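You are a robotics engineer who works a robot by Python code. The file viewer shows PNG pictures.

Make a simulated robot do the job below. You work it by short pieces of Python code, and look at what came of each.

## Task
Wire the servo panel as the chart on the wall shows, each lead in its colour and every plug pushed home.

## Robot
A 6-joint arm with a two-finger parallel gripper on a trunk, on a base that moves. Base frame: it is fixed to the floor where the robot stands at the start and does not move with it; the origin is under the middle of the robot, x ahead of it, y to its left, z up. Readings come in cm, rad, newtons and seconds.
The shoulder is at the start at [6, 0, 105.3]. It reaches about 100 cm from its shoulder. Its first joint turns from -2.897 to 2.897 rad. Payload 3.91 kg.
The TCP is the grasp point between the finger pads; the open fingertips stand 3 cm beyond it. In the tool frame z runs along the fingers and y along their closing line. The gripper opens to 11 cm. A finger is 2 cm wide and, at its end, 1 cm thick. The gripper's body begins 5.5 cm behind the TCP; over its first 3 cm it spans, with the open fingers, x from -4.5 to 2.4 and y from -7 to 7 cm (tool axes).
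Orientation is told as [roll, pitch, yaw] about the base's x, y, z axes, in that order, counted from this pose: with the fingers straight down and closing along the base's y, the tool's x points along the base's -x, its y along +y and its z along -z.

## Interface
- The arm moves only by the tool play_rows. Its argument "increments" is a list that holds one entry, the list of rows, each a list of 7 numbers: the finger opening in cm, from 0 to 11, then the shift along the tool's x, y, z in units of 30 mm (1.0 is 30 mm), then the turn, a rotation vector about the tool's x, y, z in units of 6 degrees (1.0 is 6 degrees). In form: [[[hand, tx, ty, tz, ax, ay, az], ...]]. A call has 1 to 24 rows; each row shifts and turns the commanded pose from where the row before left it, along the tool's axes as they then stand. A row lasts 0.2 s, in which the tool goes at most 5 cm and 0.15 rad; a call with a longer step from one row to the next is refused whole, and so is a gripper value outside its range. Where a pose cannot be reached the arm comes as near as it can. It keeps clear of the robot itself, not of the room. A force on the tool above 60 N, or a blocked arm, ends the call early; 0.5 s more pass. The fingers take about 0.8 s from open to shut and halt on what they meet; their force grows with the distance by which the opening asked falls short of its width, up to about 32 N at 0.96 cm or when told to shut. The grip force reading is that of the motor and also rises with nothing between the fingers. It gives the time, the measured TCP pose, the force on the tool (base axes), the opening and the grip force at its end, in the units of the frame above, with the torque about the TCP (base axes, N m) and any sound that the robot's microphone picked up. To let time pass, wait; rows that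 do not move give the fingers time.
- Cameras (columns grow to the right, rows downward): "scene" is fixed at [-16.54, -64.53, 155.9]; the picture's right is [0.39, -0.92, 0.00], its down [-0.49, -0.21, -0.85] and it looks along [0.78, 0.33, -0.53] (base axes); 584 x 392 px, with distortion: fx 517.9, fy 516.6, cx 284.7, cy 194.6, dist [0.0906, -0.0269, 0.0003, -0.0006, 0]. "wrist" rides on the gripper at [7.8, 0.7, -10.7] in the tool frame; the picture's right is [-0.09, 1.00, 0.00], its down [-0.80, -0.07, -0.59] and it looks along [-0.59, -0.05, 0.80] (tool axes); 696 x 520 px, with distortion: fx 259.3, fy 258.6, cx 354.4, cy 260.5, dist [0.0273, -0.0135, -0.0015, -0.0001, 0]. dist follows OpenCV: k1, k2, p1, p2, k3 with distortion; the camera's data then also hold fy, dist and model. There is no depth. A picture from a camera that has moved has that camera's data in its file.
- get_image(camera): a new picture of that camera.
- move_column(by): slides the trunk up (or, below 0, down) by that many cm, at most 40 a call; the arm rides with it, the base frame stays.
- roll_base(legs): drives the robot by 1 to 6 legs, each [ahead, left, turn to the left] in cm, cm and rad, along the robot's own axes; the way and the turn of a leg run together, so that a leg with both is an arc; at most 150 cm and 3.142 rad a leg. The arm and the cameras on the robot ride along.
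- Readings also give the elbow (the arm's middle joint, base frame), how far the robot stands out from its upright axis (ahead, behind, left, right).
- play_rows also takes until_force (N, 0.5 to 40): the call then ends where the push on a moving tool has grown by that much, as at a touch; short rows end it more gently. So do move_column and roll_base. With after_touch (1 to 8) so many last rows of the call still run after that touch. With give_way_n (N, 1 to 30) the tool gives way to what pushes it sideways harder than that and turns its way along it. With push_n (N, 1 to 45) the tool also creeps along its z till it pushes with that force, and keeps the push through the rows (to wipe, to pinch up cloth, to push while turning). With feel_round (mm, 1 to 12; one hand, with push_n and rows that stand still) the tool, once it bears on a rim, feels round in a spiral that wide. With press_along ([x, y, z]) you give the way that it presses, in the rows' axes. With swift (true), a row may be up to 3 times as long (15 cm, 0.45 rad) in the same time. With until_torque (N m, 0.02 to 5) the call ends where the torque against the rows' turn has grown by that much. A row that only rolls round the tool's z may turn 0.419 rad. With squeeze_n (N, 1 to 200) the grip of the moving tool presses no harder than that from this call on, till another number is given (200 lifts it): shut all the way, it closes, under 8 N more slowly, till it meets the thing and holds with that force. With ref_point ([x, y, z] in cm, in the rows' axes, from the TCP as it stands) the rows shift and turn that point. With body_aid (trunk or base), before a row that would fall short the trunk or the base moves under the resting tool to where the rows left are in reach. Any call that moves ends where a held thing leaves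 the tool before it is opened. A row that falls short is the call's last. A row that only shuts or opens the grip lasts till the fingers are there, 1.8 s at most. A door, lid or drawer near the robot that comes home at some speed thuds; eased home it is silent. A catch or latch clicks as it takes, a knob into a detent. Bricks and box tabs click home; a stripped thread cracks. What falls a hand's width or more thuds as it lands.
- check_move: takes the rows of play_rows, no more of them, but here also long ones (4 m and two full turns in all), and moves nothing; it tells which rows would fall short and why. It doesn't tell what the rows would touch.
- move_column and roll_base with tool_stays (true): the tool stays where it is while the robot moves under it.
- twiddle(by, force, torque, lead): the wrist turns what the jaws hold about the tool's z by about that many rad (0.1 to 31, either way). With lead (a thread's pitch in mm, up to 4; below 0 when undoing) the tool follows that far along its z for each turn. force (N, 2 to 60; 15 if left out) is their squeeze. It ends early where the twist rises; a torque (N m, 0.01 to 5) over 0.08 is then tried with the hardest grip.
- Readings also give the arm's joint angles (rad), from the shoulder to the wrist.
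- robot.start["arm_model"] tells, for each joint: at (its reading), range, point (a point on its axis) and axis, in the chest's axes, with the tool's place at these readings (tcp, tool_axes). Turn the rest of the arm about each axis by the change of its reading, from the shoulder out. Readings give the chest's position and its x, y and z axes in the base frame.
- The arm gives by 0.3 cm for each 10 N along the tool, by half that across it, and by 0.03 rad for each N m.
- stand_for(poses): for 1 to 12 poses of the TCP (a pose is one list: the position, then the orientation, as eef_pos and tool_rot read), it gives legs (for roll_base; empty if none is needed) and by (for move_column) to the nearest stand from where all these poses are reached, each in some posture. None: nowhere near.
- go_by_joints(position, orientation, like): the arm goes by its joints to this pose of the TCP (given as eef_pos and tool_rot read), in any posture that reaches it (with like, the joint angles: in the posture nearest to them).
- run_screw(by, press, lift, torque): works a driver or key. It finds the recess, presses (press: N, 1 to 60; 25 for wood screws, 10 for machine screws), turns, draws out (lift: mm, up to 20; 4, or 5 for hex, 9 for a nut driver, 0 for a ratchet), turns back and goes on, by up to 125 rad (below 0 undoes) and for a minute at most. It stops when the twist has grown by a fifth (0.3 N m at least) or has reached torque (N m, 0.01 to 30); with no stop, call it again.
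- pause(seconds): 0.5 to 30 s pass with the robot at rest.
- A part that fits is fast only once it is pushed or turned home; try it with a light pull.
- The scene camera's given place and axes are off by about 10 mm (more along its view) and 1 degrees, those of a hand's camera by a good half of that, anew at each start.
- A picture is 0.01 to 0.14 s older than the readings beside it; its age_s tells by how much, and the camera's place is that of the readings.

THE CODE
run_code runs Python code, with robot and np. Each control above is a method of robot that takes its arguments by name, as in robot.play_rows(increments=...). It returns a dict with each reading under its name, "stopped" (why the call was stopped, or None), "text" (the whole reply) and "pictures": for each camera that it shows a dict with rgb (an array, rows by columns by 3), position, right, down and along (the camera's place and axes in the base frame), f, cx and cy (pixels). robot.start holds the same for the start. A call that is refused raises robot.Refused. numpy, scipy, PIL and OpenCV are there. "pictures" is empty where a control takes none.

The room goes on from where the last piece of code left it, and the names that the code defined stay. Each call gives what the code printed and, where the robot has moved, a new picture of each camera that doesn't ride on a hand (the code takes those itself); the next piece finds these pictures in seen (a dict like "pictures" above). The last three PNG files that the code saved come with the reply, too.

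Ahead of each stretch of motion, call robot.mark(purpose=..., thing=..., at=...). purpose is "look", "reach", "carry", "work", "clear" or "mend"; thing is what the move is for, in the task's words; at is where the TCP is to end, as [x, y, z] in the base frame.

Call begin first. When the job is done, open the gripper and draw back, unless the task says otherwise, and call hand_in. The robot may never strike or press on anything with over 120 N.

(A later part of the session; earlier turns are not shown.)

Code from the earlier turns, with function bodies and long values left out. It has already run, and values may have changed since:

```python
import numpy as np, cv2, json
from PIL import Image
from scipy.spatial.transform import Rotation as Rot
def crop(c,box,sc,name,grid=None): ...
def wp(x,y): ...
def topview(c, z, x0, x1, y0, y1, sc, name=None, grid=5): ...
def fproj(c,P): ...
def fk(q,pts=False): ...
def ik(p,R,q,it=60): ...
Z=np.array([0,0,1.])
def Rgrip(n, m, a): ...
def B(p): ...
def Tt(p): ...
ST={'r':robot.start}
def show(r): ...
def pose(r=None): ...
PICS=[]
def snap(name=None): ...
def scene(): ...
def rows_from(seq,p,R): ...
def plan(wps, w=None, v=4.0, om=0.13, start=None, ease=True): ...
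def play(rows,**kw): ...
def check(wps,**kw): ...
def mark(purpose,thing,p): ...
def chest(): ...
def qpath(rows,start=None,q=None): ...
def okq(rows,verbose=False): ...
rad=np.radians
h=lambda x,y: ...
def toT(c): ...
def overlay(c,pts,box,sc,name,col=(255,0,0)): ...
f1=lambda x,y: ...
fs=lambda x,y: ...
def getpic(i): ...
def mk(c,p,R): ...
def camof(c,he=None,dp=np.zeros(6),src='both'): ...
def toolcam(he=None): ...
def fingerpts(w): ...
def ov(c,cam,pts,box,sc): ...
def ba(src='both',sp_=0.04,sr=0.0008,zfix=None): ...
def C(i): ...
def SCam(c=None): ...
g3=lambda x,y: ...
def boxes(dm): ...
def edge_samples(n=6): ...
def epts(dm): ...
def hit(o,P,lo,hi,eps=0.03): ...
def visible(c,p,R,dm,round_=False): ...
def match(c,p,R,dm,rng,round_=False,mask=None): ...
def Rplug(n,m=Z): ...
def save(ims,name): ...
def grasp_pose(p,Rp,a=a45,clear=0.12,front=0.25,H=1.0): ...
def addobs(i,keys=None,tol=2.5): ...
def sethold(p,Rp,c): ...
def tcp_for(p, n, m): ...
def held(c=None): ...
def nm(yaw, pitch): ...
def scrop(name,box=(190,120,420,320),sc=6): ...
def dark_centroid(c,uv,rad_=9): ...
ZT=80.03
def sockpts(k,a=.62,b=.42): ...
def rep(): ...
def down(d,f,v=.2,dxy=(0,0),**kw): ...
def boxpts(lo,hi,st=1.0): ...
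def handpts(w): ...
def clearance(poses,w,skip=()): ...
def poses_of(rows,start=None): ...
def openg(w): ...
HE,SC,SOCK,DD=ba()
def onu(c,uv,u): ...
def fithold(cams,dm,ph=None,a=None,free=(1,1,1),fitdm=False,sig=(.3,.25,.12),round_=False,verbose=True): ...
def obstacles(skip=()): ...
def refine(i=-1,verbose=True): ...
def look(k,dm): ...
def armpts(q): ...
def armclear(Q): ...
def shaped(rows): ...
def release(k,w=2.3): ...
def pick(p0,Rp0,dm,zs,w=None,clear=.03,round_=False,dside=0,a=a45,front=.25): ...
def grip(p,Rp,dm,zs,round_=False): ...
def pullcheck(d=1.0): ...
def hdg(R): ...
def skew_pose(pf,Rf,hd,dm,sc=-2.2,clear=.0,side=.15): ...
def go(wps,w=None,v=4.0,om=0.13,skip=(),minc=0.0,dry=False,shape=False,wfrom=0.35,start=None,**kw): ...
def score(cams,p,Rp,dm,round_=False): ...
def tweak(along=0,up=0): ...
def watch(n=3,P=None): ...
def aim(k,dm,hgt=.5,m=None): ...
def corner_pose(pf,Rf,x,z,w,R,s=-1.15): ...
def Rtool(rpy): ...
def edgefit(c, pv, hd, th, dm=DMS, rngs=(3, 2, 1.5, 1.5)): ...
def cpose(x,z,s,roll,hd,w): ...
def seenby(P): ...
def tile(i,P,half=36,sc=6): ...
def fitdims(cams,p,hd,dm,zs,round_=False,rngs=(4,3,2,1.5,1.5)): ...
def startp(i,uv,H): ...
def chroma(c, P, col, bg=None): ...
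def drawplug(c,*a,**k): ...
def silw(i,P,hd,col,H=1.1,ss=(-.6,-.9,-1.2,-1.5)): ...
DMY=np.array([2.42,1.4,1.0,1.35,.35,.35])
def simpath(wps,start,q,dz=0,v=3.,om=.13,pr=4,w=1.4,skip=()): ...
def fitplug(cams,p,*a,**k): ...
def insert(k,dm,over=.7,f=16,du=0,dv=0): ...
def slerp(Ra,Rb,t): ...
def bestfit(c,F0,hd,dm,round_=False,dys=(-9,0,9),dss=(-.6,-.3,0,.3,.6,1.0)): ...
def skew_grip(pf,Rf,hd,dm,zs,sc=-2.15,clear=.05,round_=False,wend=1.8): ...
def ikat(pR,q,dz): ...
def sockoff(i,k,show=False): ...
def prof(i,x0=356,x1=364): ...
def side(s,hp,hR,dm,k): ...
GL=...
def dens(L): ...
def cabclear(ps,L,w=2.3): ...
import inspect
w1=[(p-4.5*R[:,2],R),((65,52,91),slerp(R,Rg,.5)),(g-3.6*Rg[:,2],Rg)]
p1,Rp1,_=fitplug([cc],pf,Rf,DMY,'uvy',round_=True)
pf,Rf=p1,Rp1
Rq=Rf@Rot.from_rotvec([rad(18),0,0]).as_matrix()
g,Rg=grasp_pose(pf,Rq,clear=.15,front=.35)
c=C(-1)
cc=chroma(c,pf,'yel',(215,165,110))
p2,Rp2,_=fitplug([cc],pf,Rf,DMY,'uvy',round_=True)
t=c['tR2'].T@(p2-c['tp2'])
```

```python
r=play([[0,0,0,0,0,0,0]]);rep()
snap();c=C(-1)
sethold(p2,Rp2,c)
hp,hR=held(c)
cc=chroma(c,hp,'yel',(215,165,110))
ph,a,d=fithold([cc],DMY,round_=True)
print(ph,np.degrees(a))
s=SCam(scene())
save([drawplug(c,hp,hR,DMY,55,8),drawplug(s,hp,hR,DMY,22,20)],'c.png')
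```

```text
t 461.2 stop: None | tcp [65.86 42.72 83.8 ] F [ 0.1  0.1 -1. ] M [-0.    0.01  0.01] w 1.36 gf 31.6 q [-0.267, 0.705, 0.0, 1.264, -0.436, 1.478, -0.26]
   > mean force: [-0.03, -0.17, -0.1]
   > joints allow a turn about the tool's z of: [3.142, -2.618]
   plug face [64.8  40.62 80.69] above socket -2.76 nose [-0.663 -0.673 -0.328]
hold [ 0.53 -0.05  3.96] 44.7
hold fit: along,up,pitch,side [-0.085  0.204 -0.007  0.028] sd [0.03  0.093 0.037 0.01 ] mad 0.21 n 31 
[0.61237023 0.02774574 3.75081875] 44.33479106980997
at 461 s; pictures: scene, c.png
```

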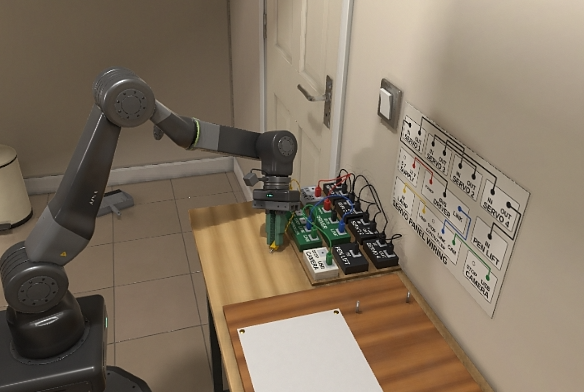

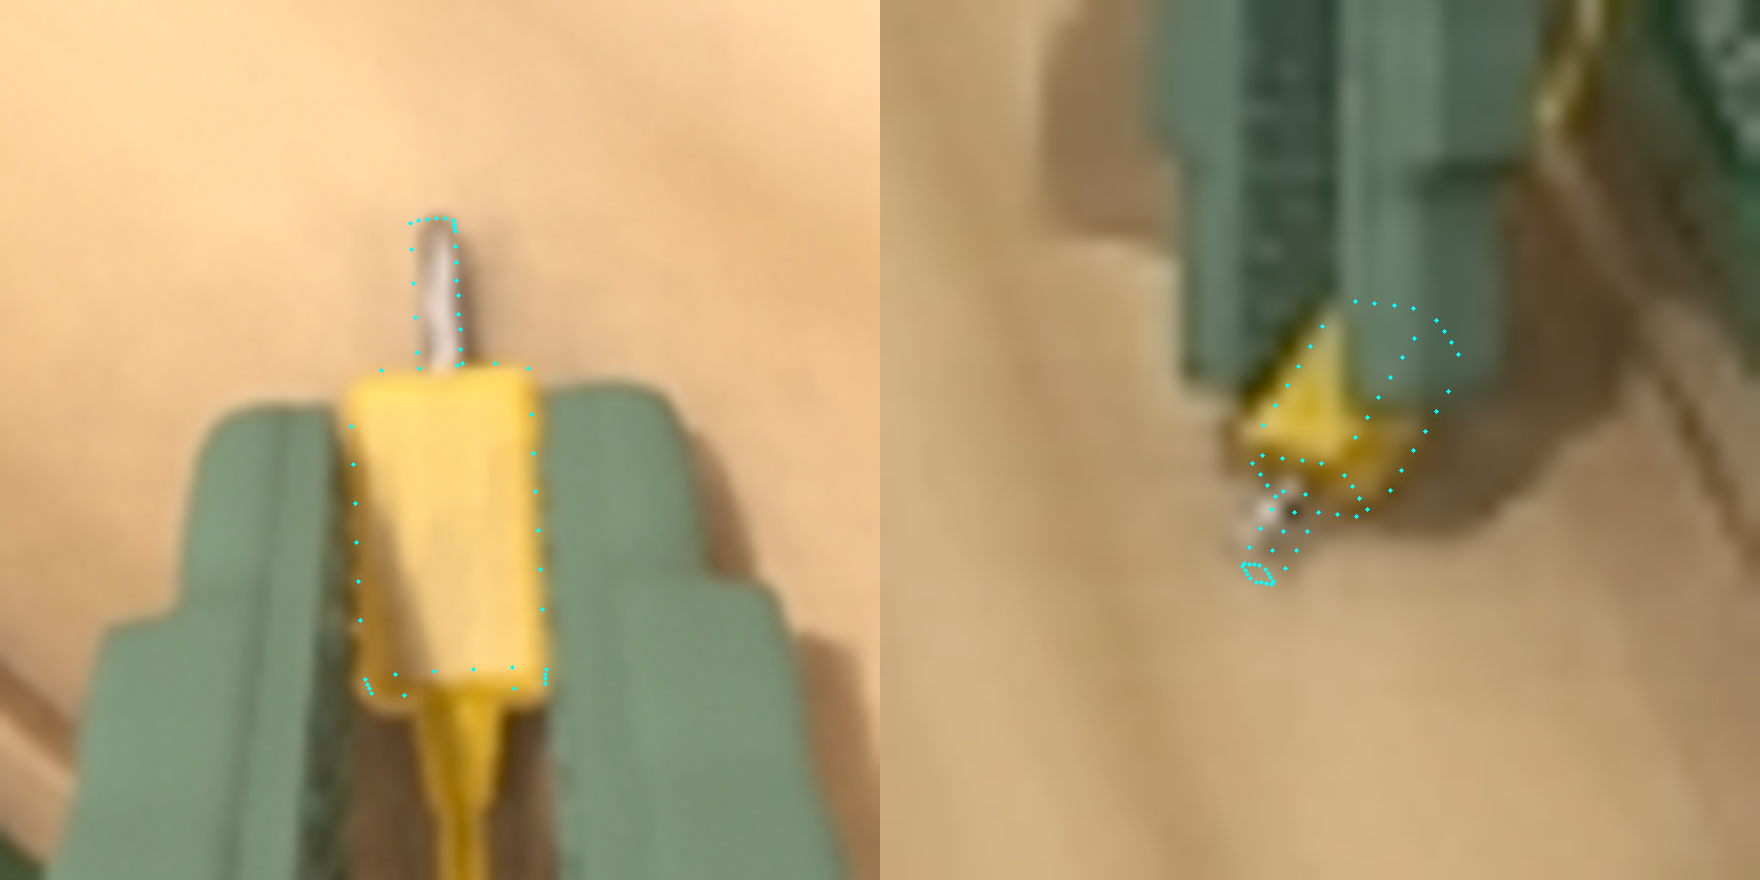

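```python
ST['ph']=np.array([ph[0],0,ph[2]]);ST['a']=rad(45.5);ST['col']=None
k='CLAMP'
print({kk:v.round(1) for kk,v in SOCK.items()})
p,R=pose()
for hd in (160,170,180,-170):
    n,m=nm(hd,90)
    pre=tcp_for(SOCK[k]+[-.7,0,2.9],n,m)
    w2=[(p+np.array([0,.3,3.5]),R),tcp_for(np.array([68.5,45,87.5]),*nm(-150 if hd<0 else -160,55)),pre]
    try:
        rows=go(w2,om=.13,dry=True);print(hd,pre[0].round(1),'green',cabclear(poses_of(rows),GL))
    except Exception as e: print(hd,e)
crop(s,(255,160,415,290),8,'c.png')
```

```text
{'12V': array([81.7, 56.4, 83.5]), '5V': array([81.7, 60.4, 83.5]), 'BUS': array([81.6, 44.6, 83.5]), 'CCAM': array([74.4, 39.2, 83.5]), 'CLAMP': array([74.4, 50.2, 83.5]), 'CLINK': array([74.4, 42.9, 83.5]), 'CSTOP': array([74.4, 46.5, 83.5]), 'DLINK': array([81.6, 39.6, 83.5]), 'KSTOP': array([74.4, 32.9, 83.5]), 'LAMPIN': array([74.5, 58.5, 83.5]), 'PEN': array([81.6, 30.9, 83.5]), 'PWR': array([81.6, 49.6, 83.5]), 'S1I': array([89.2, 60.4, 83.5]), 'S1O': array([89.2, 56.4, 83.5]), 'S2I': array([89.1, 42. , 83.5]), 'S2O': array([89.1, 38. , 83.5]), 'S3I': array([89.2, 51.2, 83.5]), 'S3O': array([89.1, 47.2, 83.5]), 'S4I': array([89.1, 32.8, 83.5]), 'S4O': array([89.1, 28.8, 83.5]), 'USB': array([74.4, 28.9, 83.5])}
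rows 15 min elbow 1.18 wrist 0.58 1.54 clear []
160 [71.6 50.9 89.4] green (1.42, 0, 'body')
rows 14 min elbow 1.18 wrist 0.43 1.54 clear []
170 [71.5 50.6 89.4] green (1.42, 0, 'body')
rows 13 min elbow 1.18 wrist 0.32 1.53 clear []
180 [71.5 50.2 89.4] green (1.43, 0, 'body')
rows 13 min elbow 1.18 wrist 0.34 1.53 clear []
-170 [71.5 49.8 89.4] green (1.41, 0, 'body')
at 461 s; pictures: c.png
```

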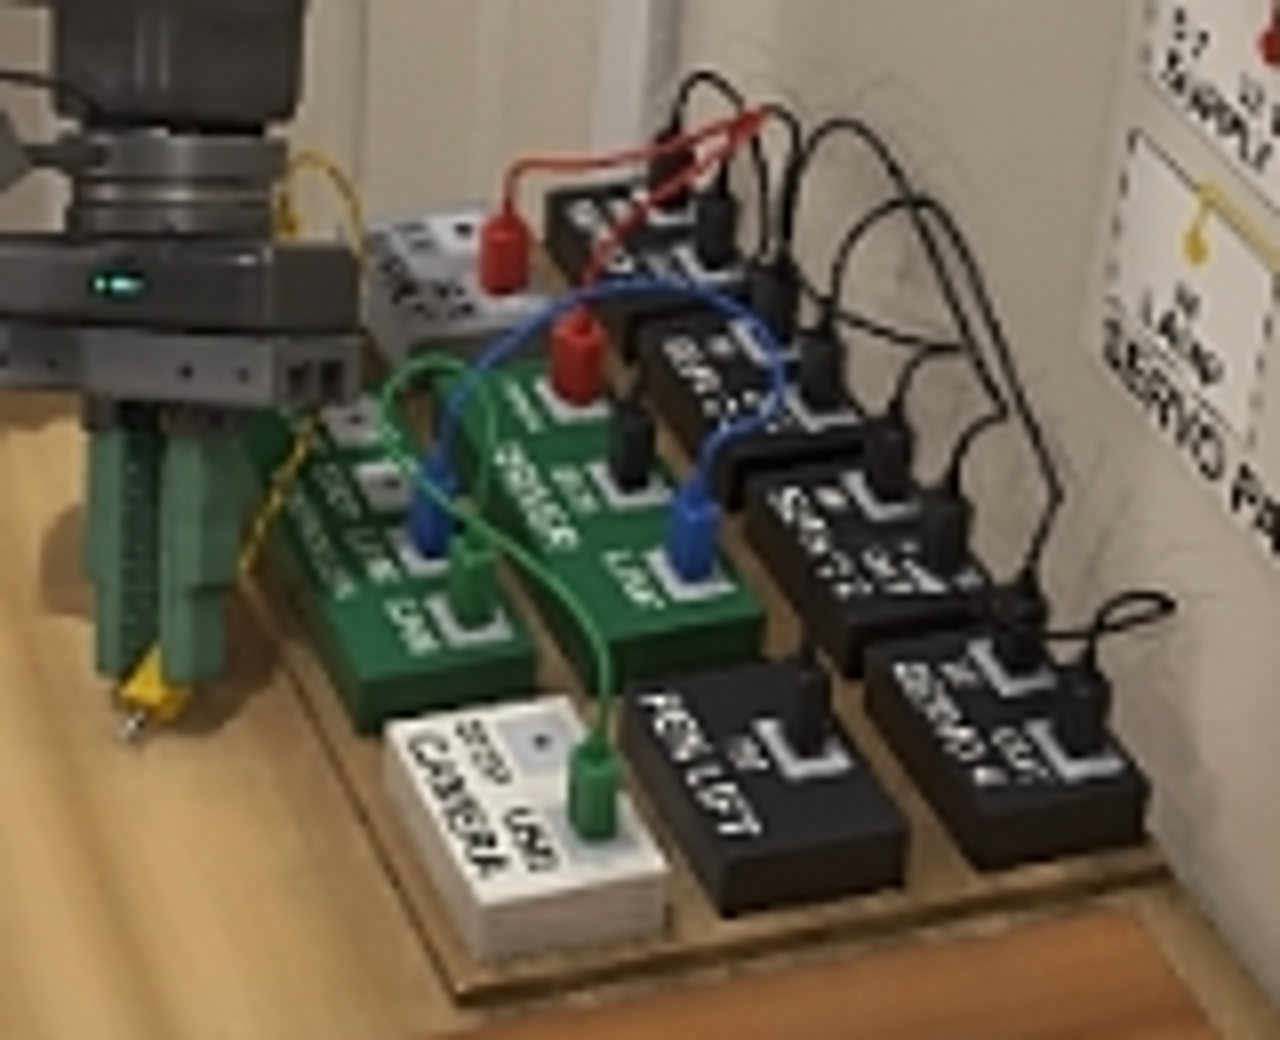

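```python
hd=165
n,m=nm(hd,90);MY=m
pre=tcp_for(SOCK[k]+[-.7,0,2.9],n,m)
p,R=pose()
w2=[(p+np.array([-.2,.5,3.5]),R),tcp_for(np.array([68.5,45.5,87.7]),*nm(-165,58)),pre]
rows=go(w2,om=.125,dry=True);print(cabclear(poses_of(rows),GL))
mark('carry','yellow lead to CONTROLLER LAMP',pre[0])
r=go(w2,om=.125,minc=.5);rep()
snap('w.png');c=refine();s=SCam(scene());hp,hR=held(c)
print(hp,hR[:,0])
save([drawplug(c,hp,hR,DMY,55,8,sockpts(k)),side(s,hp,hR,DMY,k)],'c.png')
```

```text
rows 15 min elbow 1.2 wrist 0.5 1.54 clear []
(1.58, 0, 'body')
rows 15 min elbow 1.2 wrist 0.5 1.54 clear []
t 464.7 stop: None | tcp [71.48 51.03 89.55] F [-0.1  0.2  1. ] M [-0.03 -0.01  0.  ] w 1.35 gf 32.3 q [-0.33, 0.461, 0.0, 1.658, -0.932, 0.497, 1.293]
   > joints allow a turn about the tool's z of: [1.745, -4.189]
   plug face [73.65 50.48 86.48] above socket 3.03 nose [-0.002  0.006 -1.   ]
[73.65116798 50.36408617 86.44074928] [-3.82985488e-04  3.93730369e-03 -9.99992175e-01]
Traceback (most recent call last):
  File "code189", line 12, in <module>
    save([drawplug(c,hp,hR,DMY,55,8,sockpts(k)),side(s,hp,hR,DMY,k)],'c.png')
    ~~~~^^^^^^^^^^^^^^^^^^^^^^^^^^^^^^^^^^^^^^^^^^^^^^^^^^^^^^^^^^^^^^^^^^^^^
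  File "code16", line 83, in save
    def save(ims,name): Image.fromarray(np.hstack(ims)).save(name)
                                        ~~~~~~~~~^^^^^
ValueError: all the input array dimensions except for the concatenation axis must match exactly, but along dimension 0, the array at index 0 has size 880 and the array at index 1 has size 840
at 465 s; pictures: scene, w.png
```

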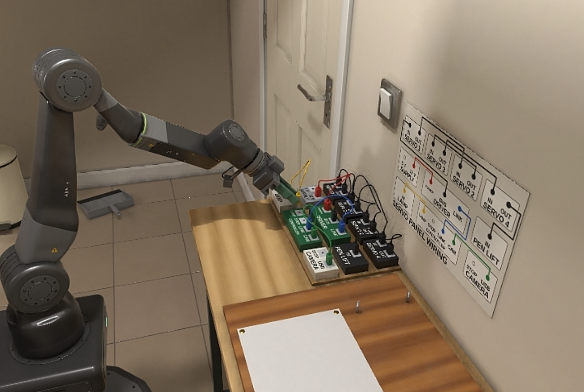

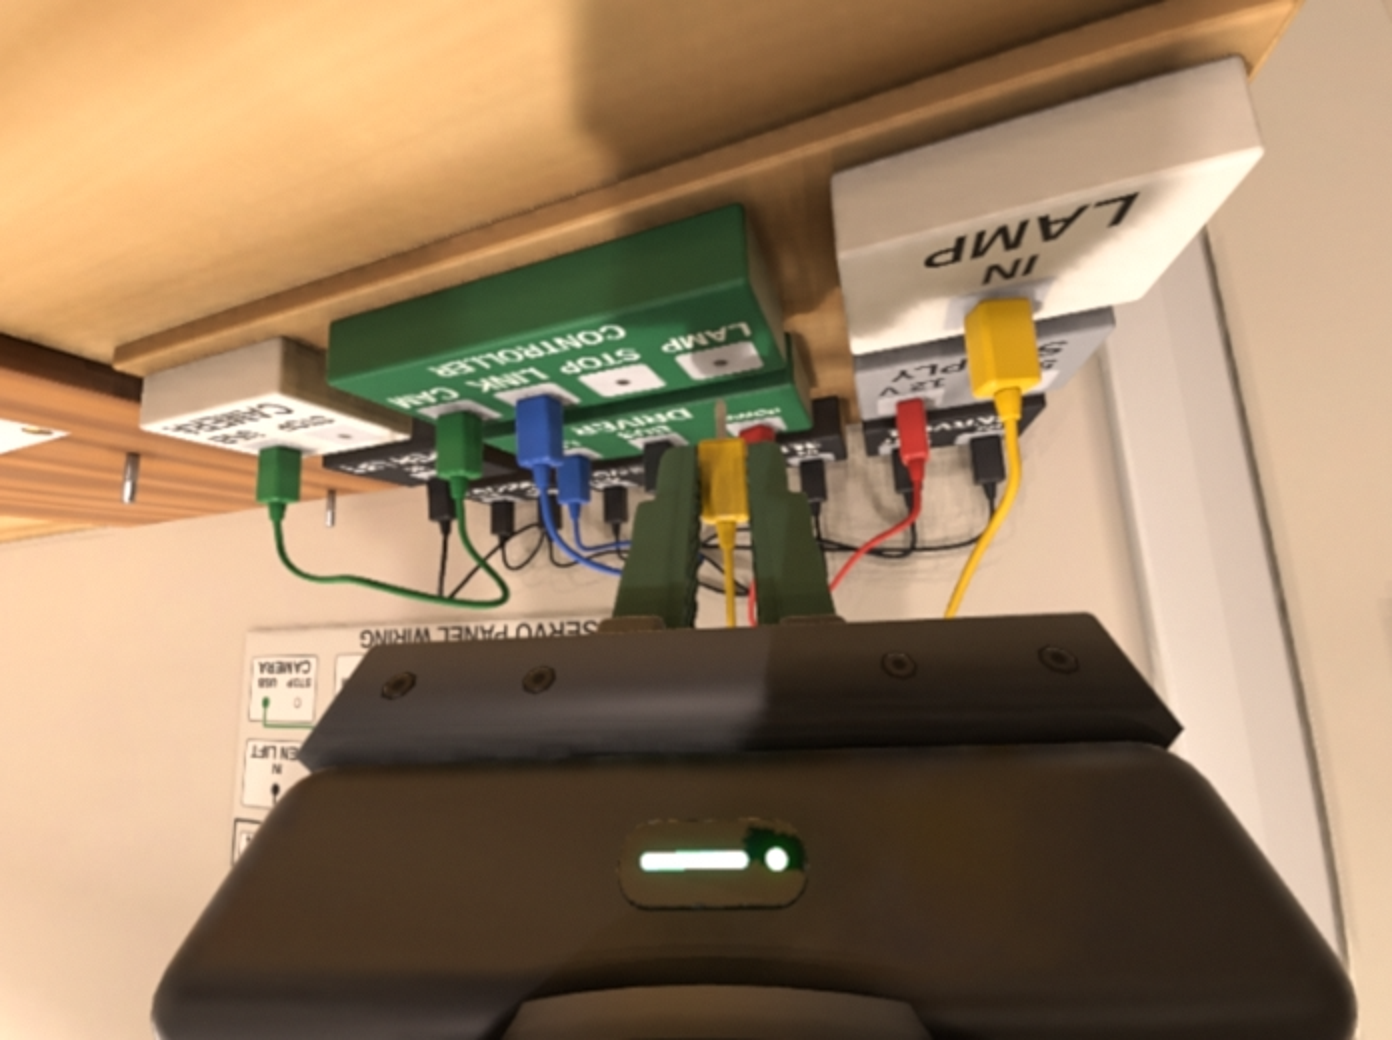

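```python
a1=drawplug(c,hp,hR,DMY,52.5 if False else 42,10,sockpts(k));a2=side(s,hp,hR,DMY,k)
print(a1.shape,a2.shape)
save([a1,a2],'c.png')
cc=chroma(c,hp,'yel',(40,70,40))
fithold([c],DMY,round_=True)
```

```text
(840, 840, 3) (840, 784, 3)
hold fit: along,up,pitch,side [-0.321  0.552 -0.22  -0.016] sd [0.034 0.093 0.022 0.006] mad 0.1 n 31
at 465 s; pictures: c.png
```

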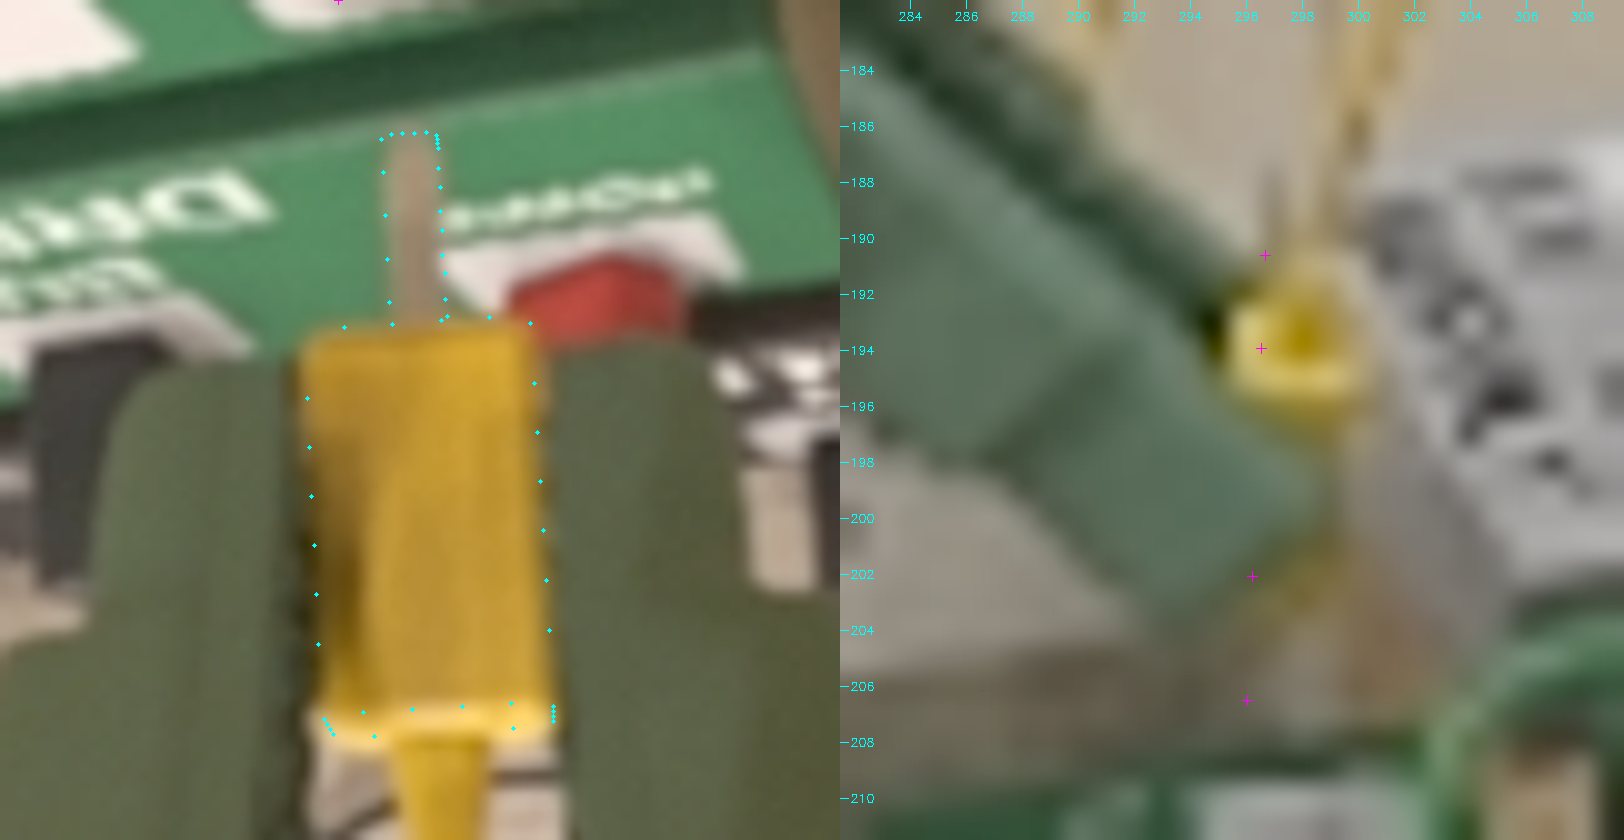

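```python
ims=[scene()['rgb'].astype(float) for _ in range(1)]
ims+= [robot.get_image(camera='scene')['pictures']['scene']['rgb'].astype(float) for _ in range(7)]
avg=np.mean(ims,0)
box=(282,180,310,212);sc=28
a=np.array(Image.fromarray(avg.astype(np.uint8)).crop(box).resize(((box[2]-box[0])*sc,(box[3]-box[1])*sc),Image.BICUBIC))
a=(255*(a/255.)**.75).astype(np.uint8);b=a.copy()
def px(P):
    uv=fproj(s,np.array(P))[0];return (int((uv[0]-box[0]+.5)*sc),int((uv[1]-box[1]+.5)*sc))
tp,tR=c['tp2'],c['tR2']
for y in (-.68,-1.68,.68):
    pts=[tp+tR@np.array(q) for q in ((1,y,-2),(1,y,3),(-1,y,3),(-1,y,-2))]
    for i in range(3): cv2.line(b,px(pts[i]),px(pts[i+1]),(255,0,255) if y<-1 else (0,255,255),1)
for t in (-2.42,0):
    pts=[hp+hR@np.array([t,y,z]) for y,z in ((-.7,-.5),(.7,-.5),(.7,.5),(-.7,.5))]
    for i in range(4): cv2.line(b,px(pts[i]),px(pts[(i+1)%4]),(255,0,0),1)
cv2.line(b,px(hp),px(hp+1.35*hR[:,0]),(255,0,0),1)
print(tR[:,1])
save([a,b],'c.png')
```

```text
[0.25416276 0.96715434 0.00371067]
at 465 s; pictures: c.png
```

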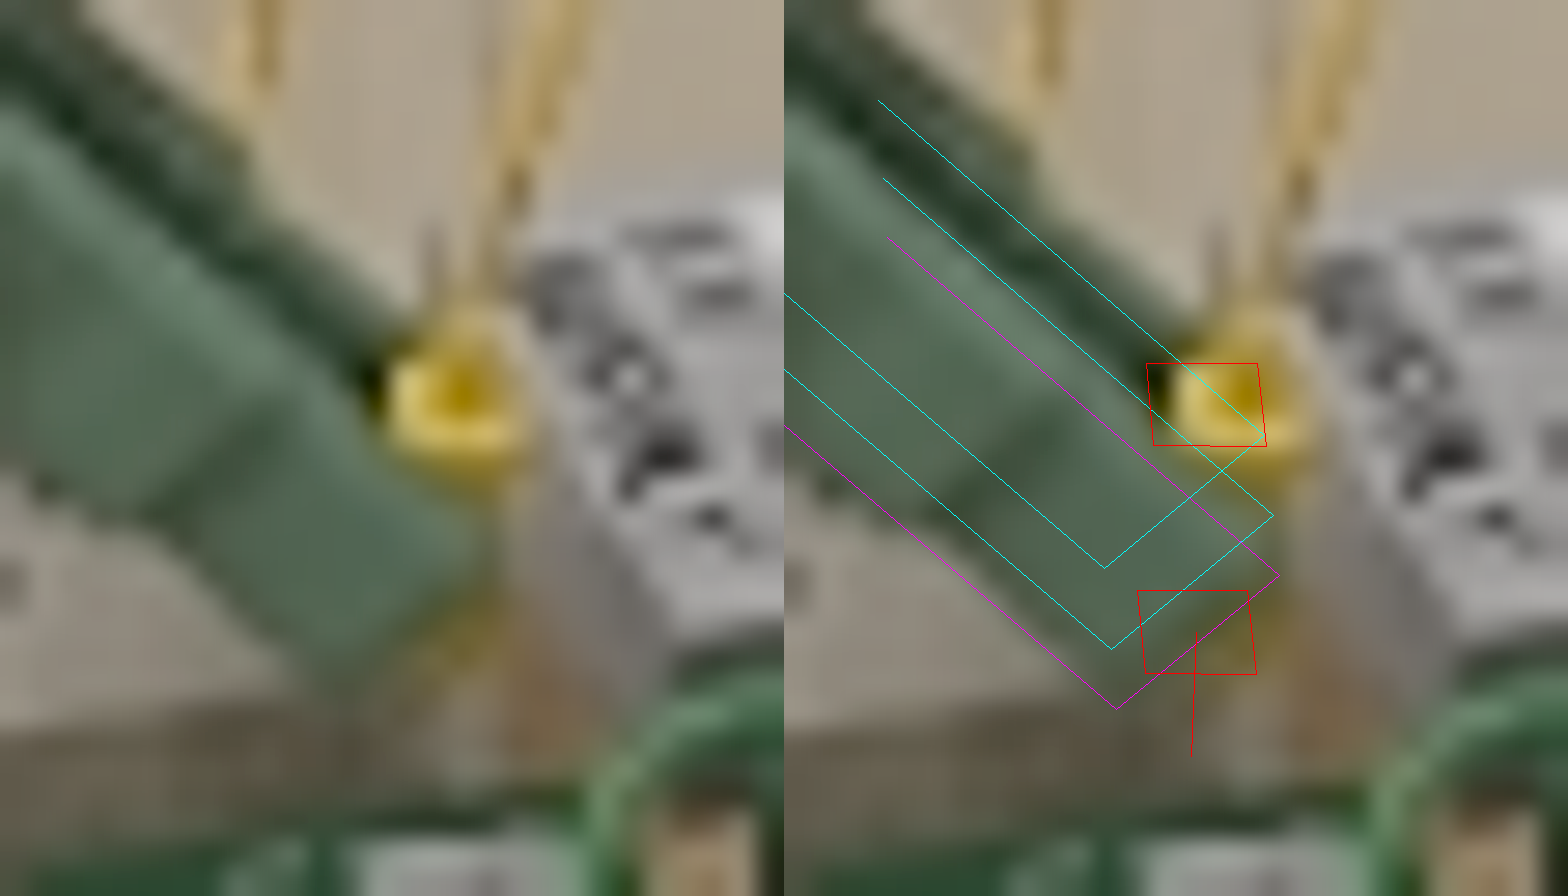

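```python
for i in range(-14,0):
    q=PICS[i];print(i,np.round(q['tp'],1),round(q['w'],2))
```

```text
-14 [71.3 29.  89.2] 1.41
-13 [71.9 28.8 87.8] 1.41
-12 [71.5 29.  86.4] 1.42
-11 [61.2 57.7 86.2] 2.07
-10 [60.9 58.3 82.8] 2.07
-9 [60.9 58.3 82.8] 1.37
-8 [71.6 59.4 89.7] 1.37
-7 [72.3 59.2 88.2] 1.37
-6 [72.3 59.4 86.6] 1.37
-5 [72.2 59.3 86.7] 2.07
-4 [66.7 44.4 87.3] 2.3
-3 [65.8 42.7 83.8] 2.3
-2 [65.9 42.7 83.8] 1.36
-1 [71.5 51.  89.6] 1.35
at 465 s; pictures: none, as the robot has not moved
```

```python
def cr(c,box=(335,190,390,275),sc=11):
    a=np.array(Image.fromarray(c['rgb']).crop(box).resize(((box[2]-box[0])*sc,(box[3]-box[1])*sc),Image.BICUBIC));return a
ims=[cr(PICS[-8]),cr(PICS[-7]),cr(PICS[-1])]
for a_ in ims:
    for y in range(0,a_.shape[0],55): cv2.line(a_,(0,y),(25,y),(0,255,255),1);cv2.line(a_,(a_.shape[1]-25,y),(a_.shape[1],y),(0,255,255),1)
save(ims,'c.png')
for i in (-8,-7,-1):
    cq=C(i)
    for a0 in (45,51):
        x=fithold([cq],DMY,ph=[.5,0,3.95],a=rad(a0),free=(1,0,0),round_=True,verbose=True);print(i,x[0].round(2))
```

```text
hold fit: along,up,pitch,side [ 0.095 -0.    -0.    -0.013] sd [0.012 0.001 0.001 0.011] mad 0.17 n 30 
-8 [ 0.57 -0.01  4.02]
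hold fit: along,up,pitch,side [-0.026  0.    -0.    -0.008] sd [0.013 0.001 0.001 0.014] mad 0.19 n 28 
-8 [ 0.48 -0.01  3.93]
hold fit: along,up,pitch,side [-0.071  0.     0.    -0.01 ] sd [0.017 0.001 0.001 0.007] mad 0.15 n 27 
-7 [ 0.45 -0.01  3.9 ]
hold fit: along,up,pitch,side [-0.051  0.    -0.    -0.015] sd [0.012 0.001 0.001 0.008] mad 0.17 n 30 
-7 [ 0.46 -0.02  3.92]
hold fit: along,up,pitch,side [-0.013  0.    -0.    -0.   ] sd [0.013 0.001 0.001 0.009] mad 0.2 n 29 
-1 [ 0.49 -0.    3.94]
hold fit: along,up,pitch,side [ 0.069 -0.     0.     0.004] sd [0.009 0.001 0.001 0.009] mad 0.24 n 33 
-1 [0.55 0.   3.99]
at 465 s; pictures: c.png
```

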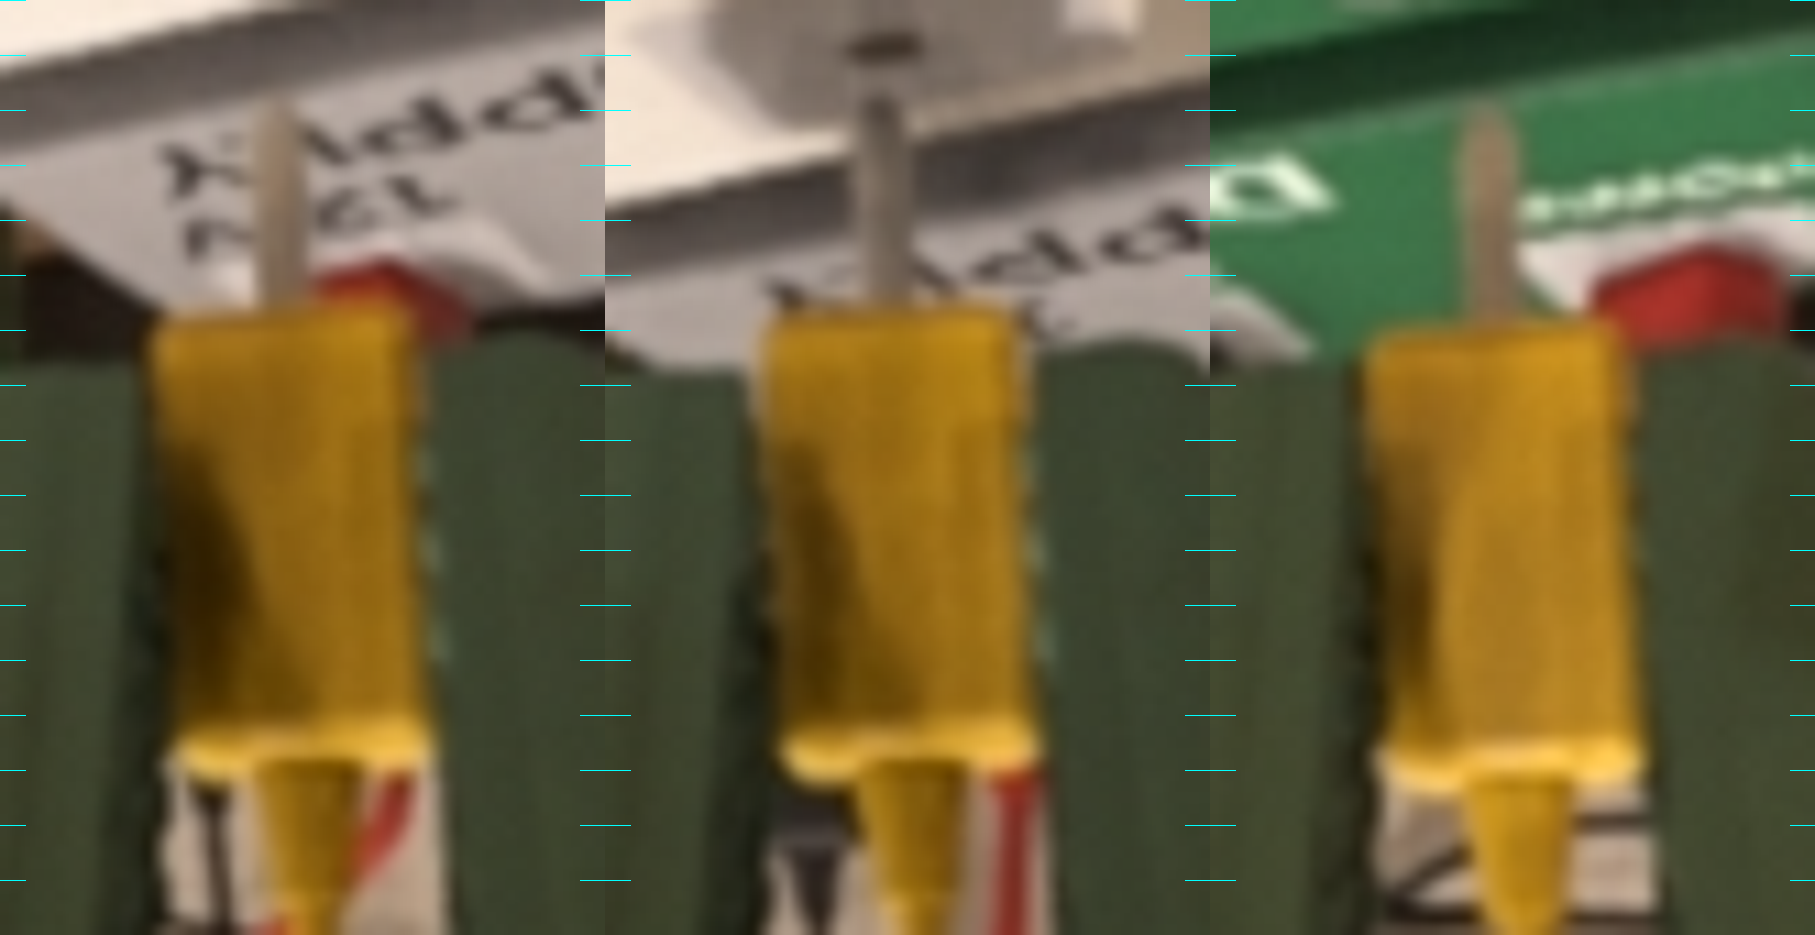

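```python
ST['ph']=np.array([.46,0,3.96]);ST['a']=rad(46)
mark('carry','yellow lead to CONTROLLER LAMP',tcp_for(SOCK[k]+[0,0,DMY[3]+.45],-Z,MY)[0])
aim(k,DMY,hgt=.45,m=MY);rep()
c=refine();hp,hR=held(c);print('face-sock',(hp-SOCK[k]).round(2),hR[:,0].round(3),'refine shift',(c['tp2']-c['tp']).round(2))
def avgscene(n=8): return np.mean([robot.get_image(camera='scene')['pictures']['scene']['rgb'].astype(float) for _ in range(n)],0)
def sideview(c,hp,hR,box=(284,192,312,222),sc=28):
    s=SCam(scene());avg=avgscene()
    a=np.array(Image.fromarray(avg.astype(np.uint8)).crop(box).resize(((box[2]-box[0])*sc,(box[3]-box[1])*sc),Image.BICUBIC))
    a=(255*(a/255.)**.75).astype(np.uint8);b=a.copy()
    def px(P):
        uv=fproj(s,np.array(P))[0];return (int((uv[0]-box[0]+.5)*sc),int((uv[1]-box[1]+.5)*sc))
    tp,tR=c['tp2'],c['tR2']
    pts=[tp+tR@np.array(q) for q in ((1,-1.68,-2),(1,-1.68,3),(-1,-1.68,3),(-1,-1.68,-2))]
    for i in range(3): cv2.line(b,px(pts[i]),px(pts[i+1]),(255,0,255),1)
    for t in (-2.42,0):
        pts=[hp+hR@np.array([t,y,z]) for y,z in ((-.7,-.5),(.7,-.5),(.7,.5),(-.7,.5))]
        for i in range(4): cv2.line(b,px(pts[i]),px(pts[(i+1)%4]),(255,0,0),1)
    cv2.line(b,px(hp),px(hp+1.35*hR[:,0]),(255,0,0),1)
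    cv2.drawMarker(b,px(SOCK[k]),(0,0,255),0,12,1)
    return a,b
save(list(sideview(c,hp,hR)),'s.png')
save([drawplug(c,hp,hR,DMY,50,9,sockpts(k))],'c.png')
```

```text
rows 1 min elbow 1.67 wrist 0.47 0.47 clear []
t 465.3 stop: None | tcp [72.04 50.76 88.18] F [0.4 0.  0.2] M [-0.01  0.02 -0.02] w 1.35 gf 32.3 q [-0.321, 0.489, 0.0, 1.667, -1.009, 0.482, 1.368]
   > joints allow a turn about the tool's z of: [1.571, -4.363]
   plug face [74.46 50.07 85.09] above socket 1.64 nose [-0.005 -0.007 -1.   ]
face-sock [ 0.11 -0.06  1.78] [-0.004 -0.007 -1.   ] refine shift [0.09 0.04 0.13]
at 465 s; pictures: scene, s.png, c.png
```

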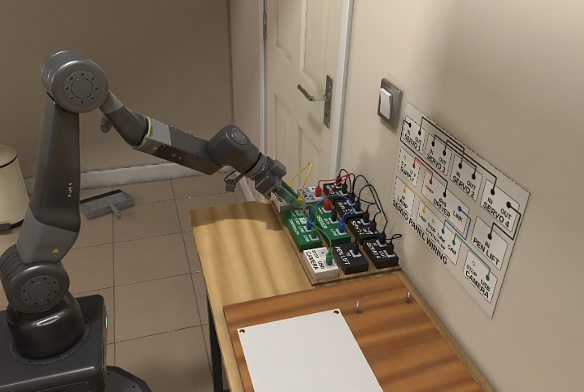

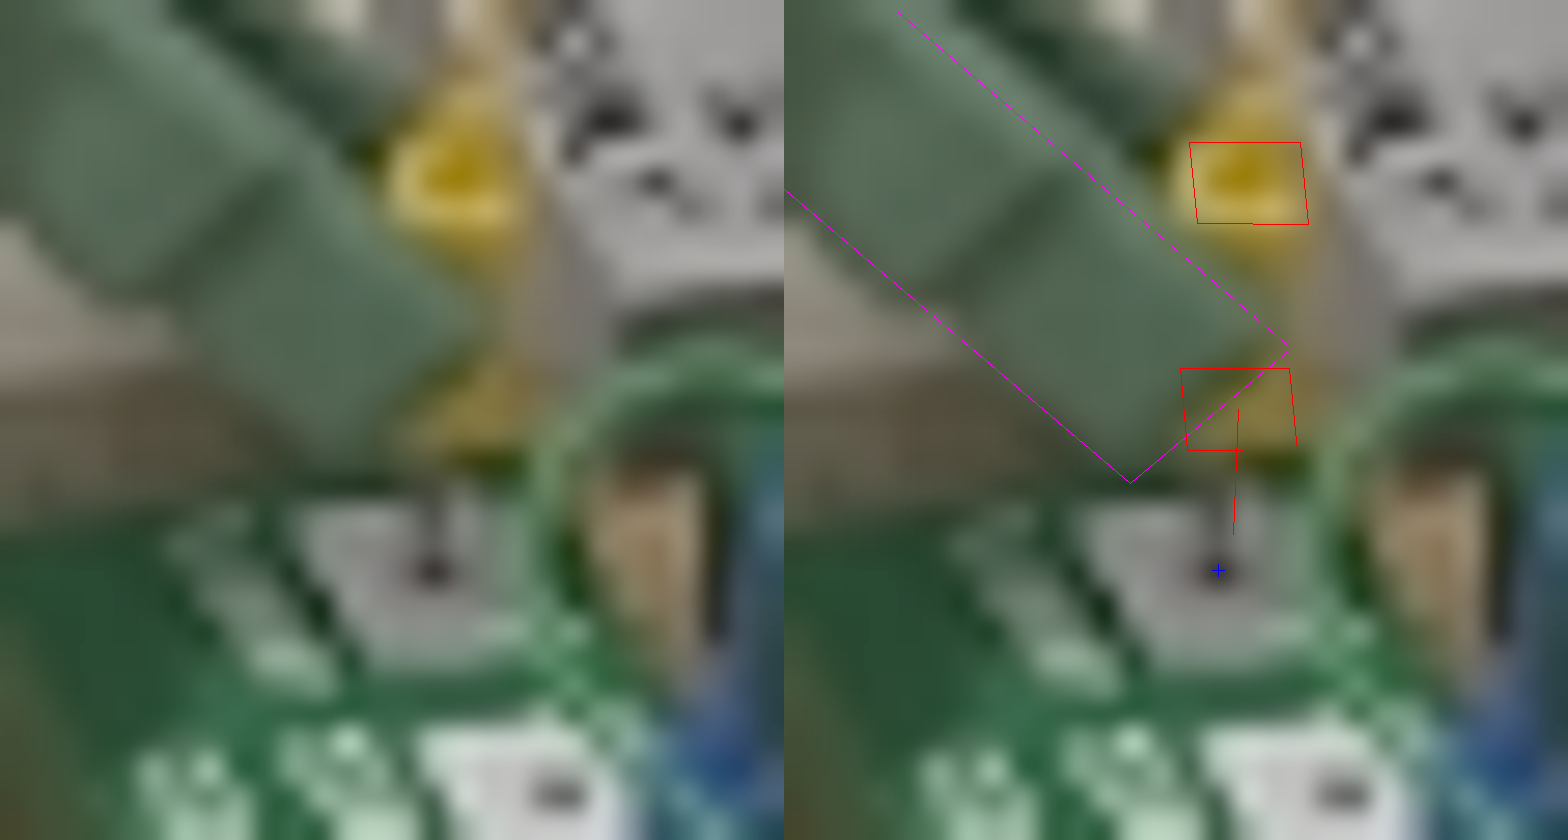

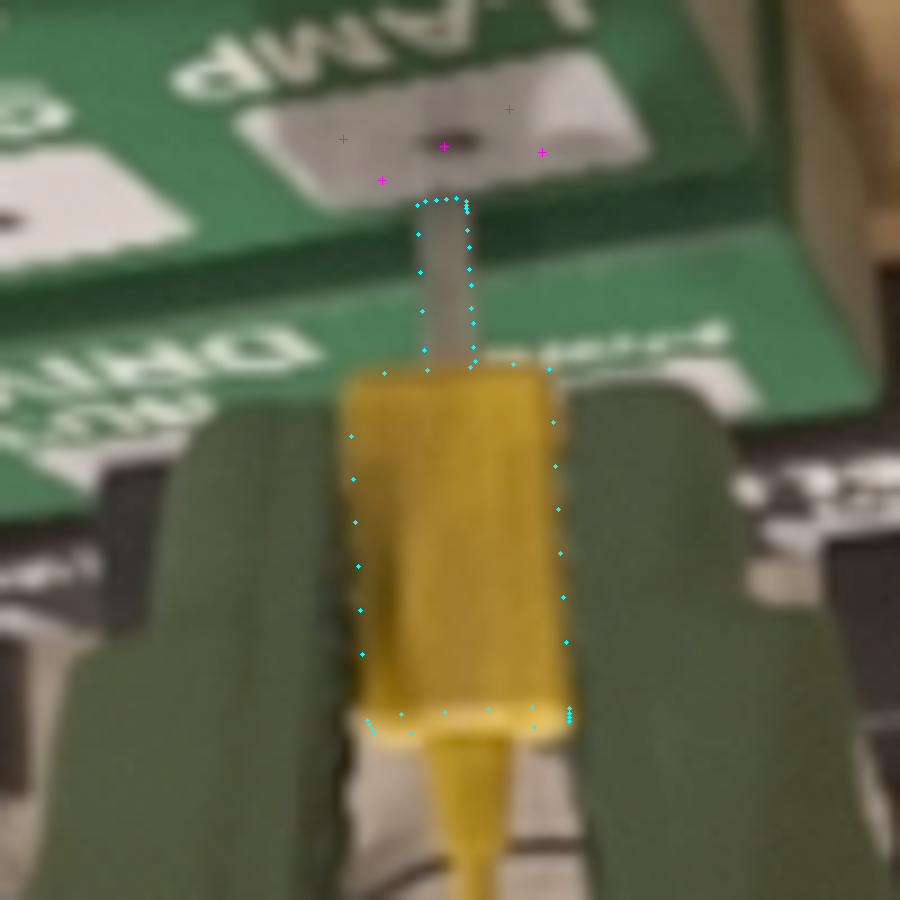

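```python
r=insert(k,DMY,over=.75,du=.09,dv=.02)
look(k,DMY)
```

```text
error [ 0.02 -0.08  1.78]
t 468.2 stop: None | tcp [72.06 50.95 86.62] F [ 3.1  1.5 14.2] M [-0.09 -0.5   0.08] w 1.35 gf 31.4 q [-0.302, 0.515, 0.0, 1.714, -1.173, 0.426, 1.531]
   > joints allow a turn about the tool's z of: [1.396, -4.538]
   > heard: snap
   plug face [74.55 50.28 83.58] above socket 0.13 nose [ 0.014 -0.007 -1.   ]
at 468 s; pictures: scene, c.png
```

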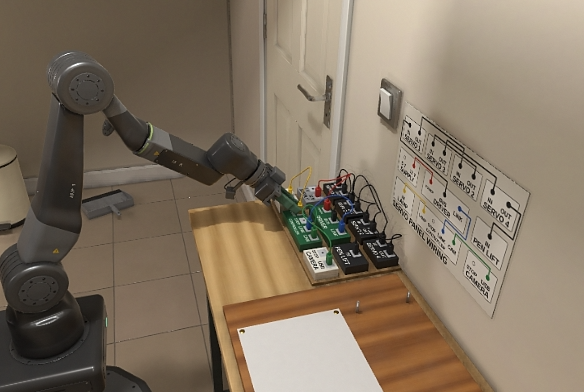

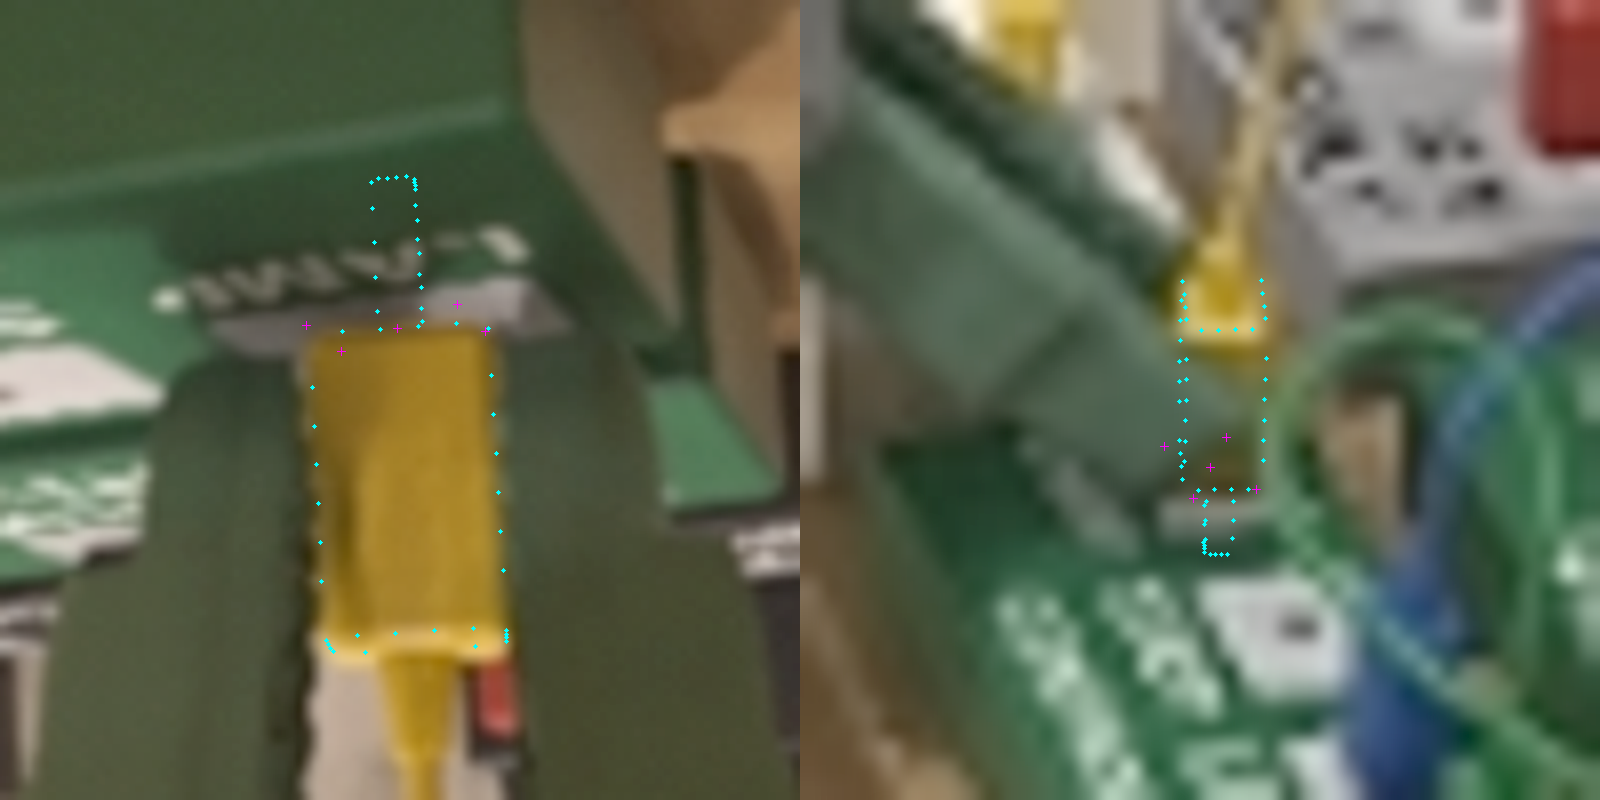

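```python
mark('work','light pull on the yellow plug in CONTROLLER LAMP',pose()[0])
r=pullcheck(1.0)
look(k,DMY)
```

```text
t 469.1 stop: None | tcp [72.14 50.86 86.46] F [ 2.   2.7 -4.4] M [0.13 0.03 0.11] w 1.35 gf 31.9 q [-0.309, 0.511, 0.0, 1.695, -1.082, 0.442, 1.447]
   > mean force: [2.57, 0.18, -3.04]
   > joints allow a turn about the tool's z of: [1.571, -4.363]
   plug face [74.57 50.21 83.37] above socket -0.09 nose [-0.005  0.001 -1.   ]
at 469 s; pictures: scene, c.png
```

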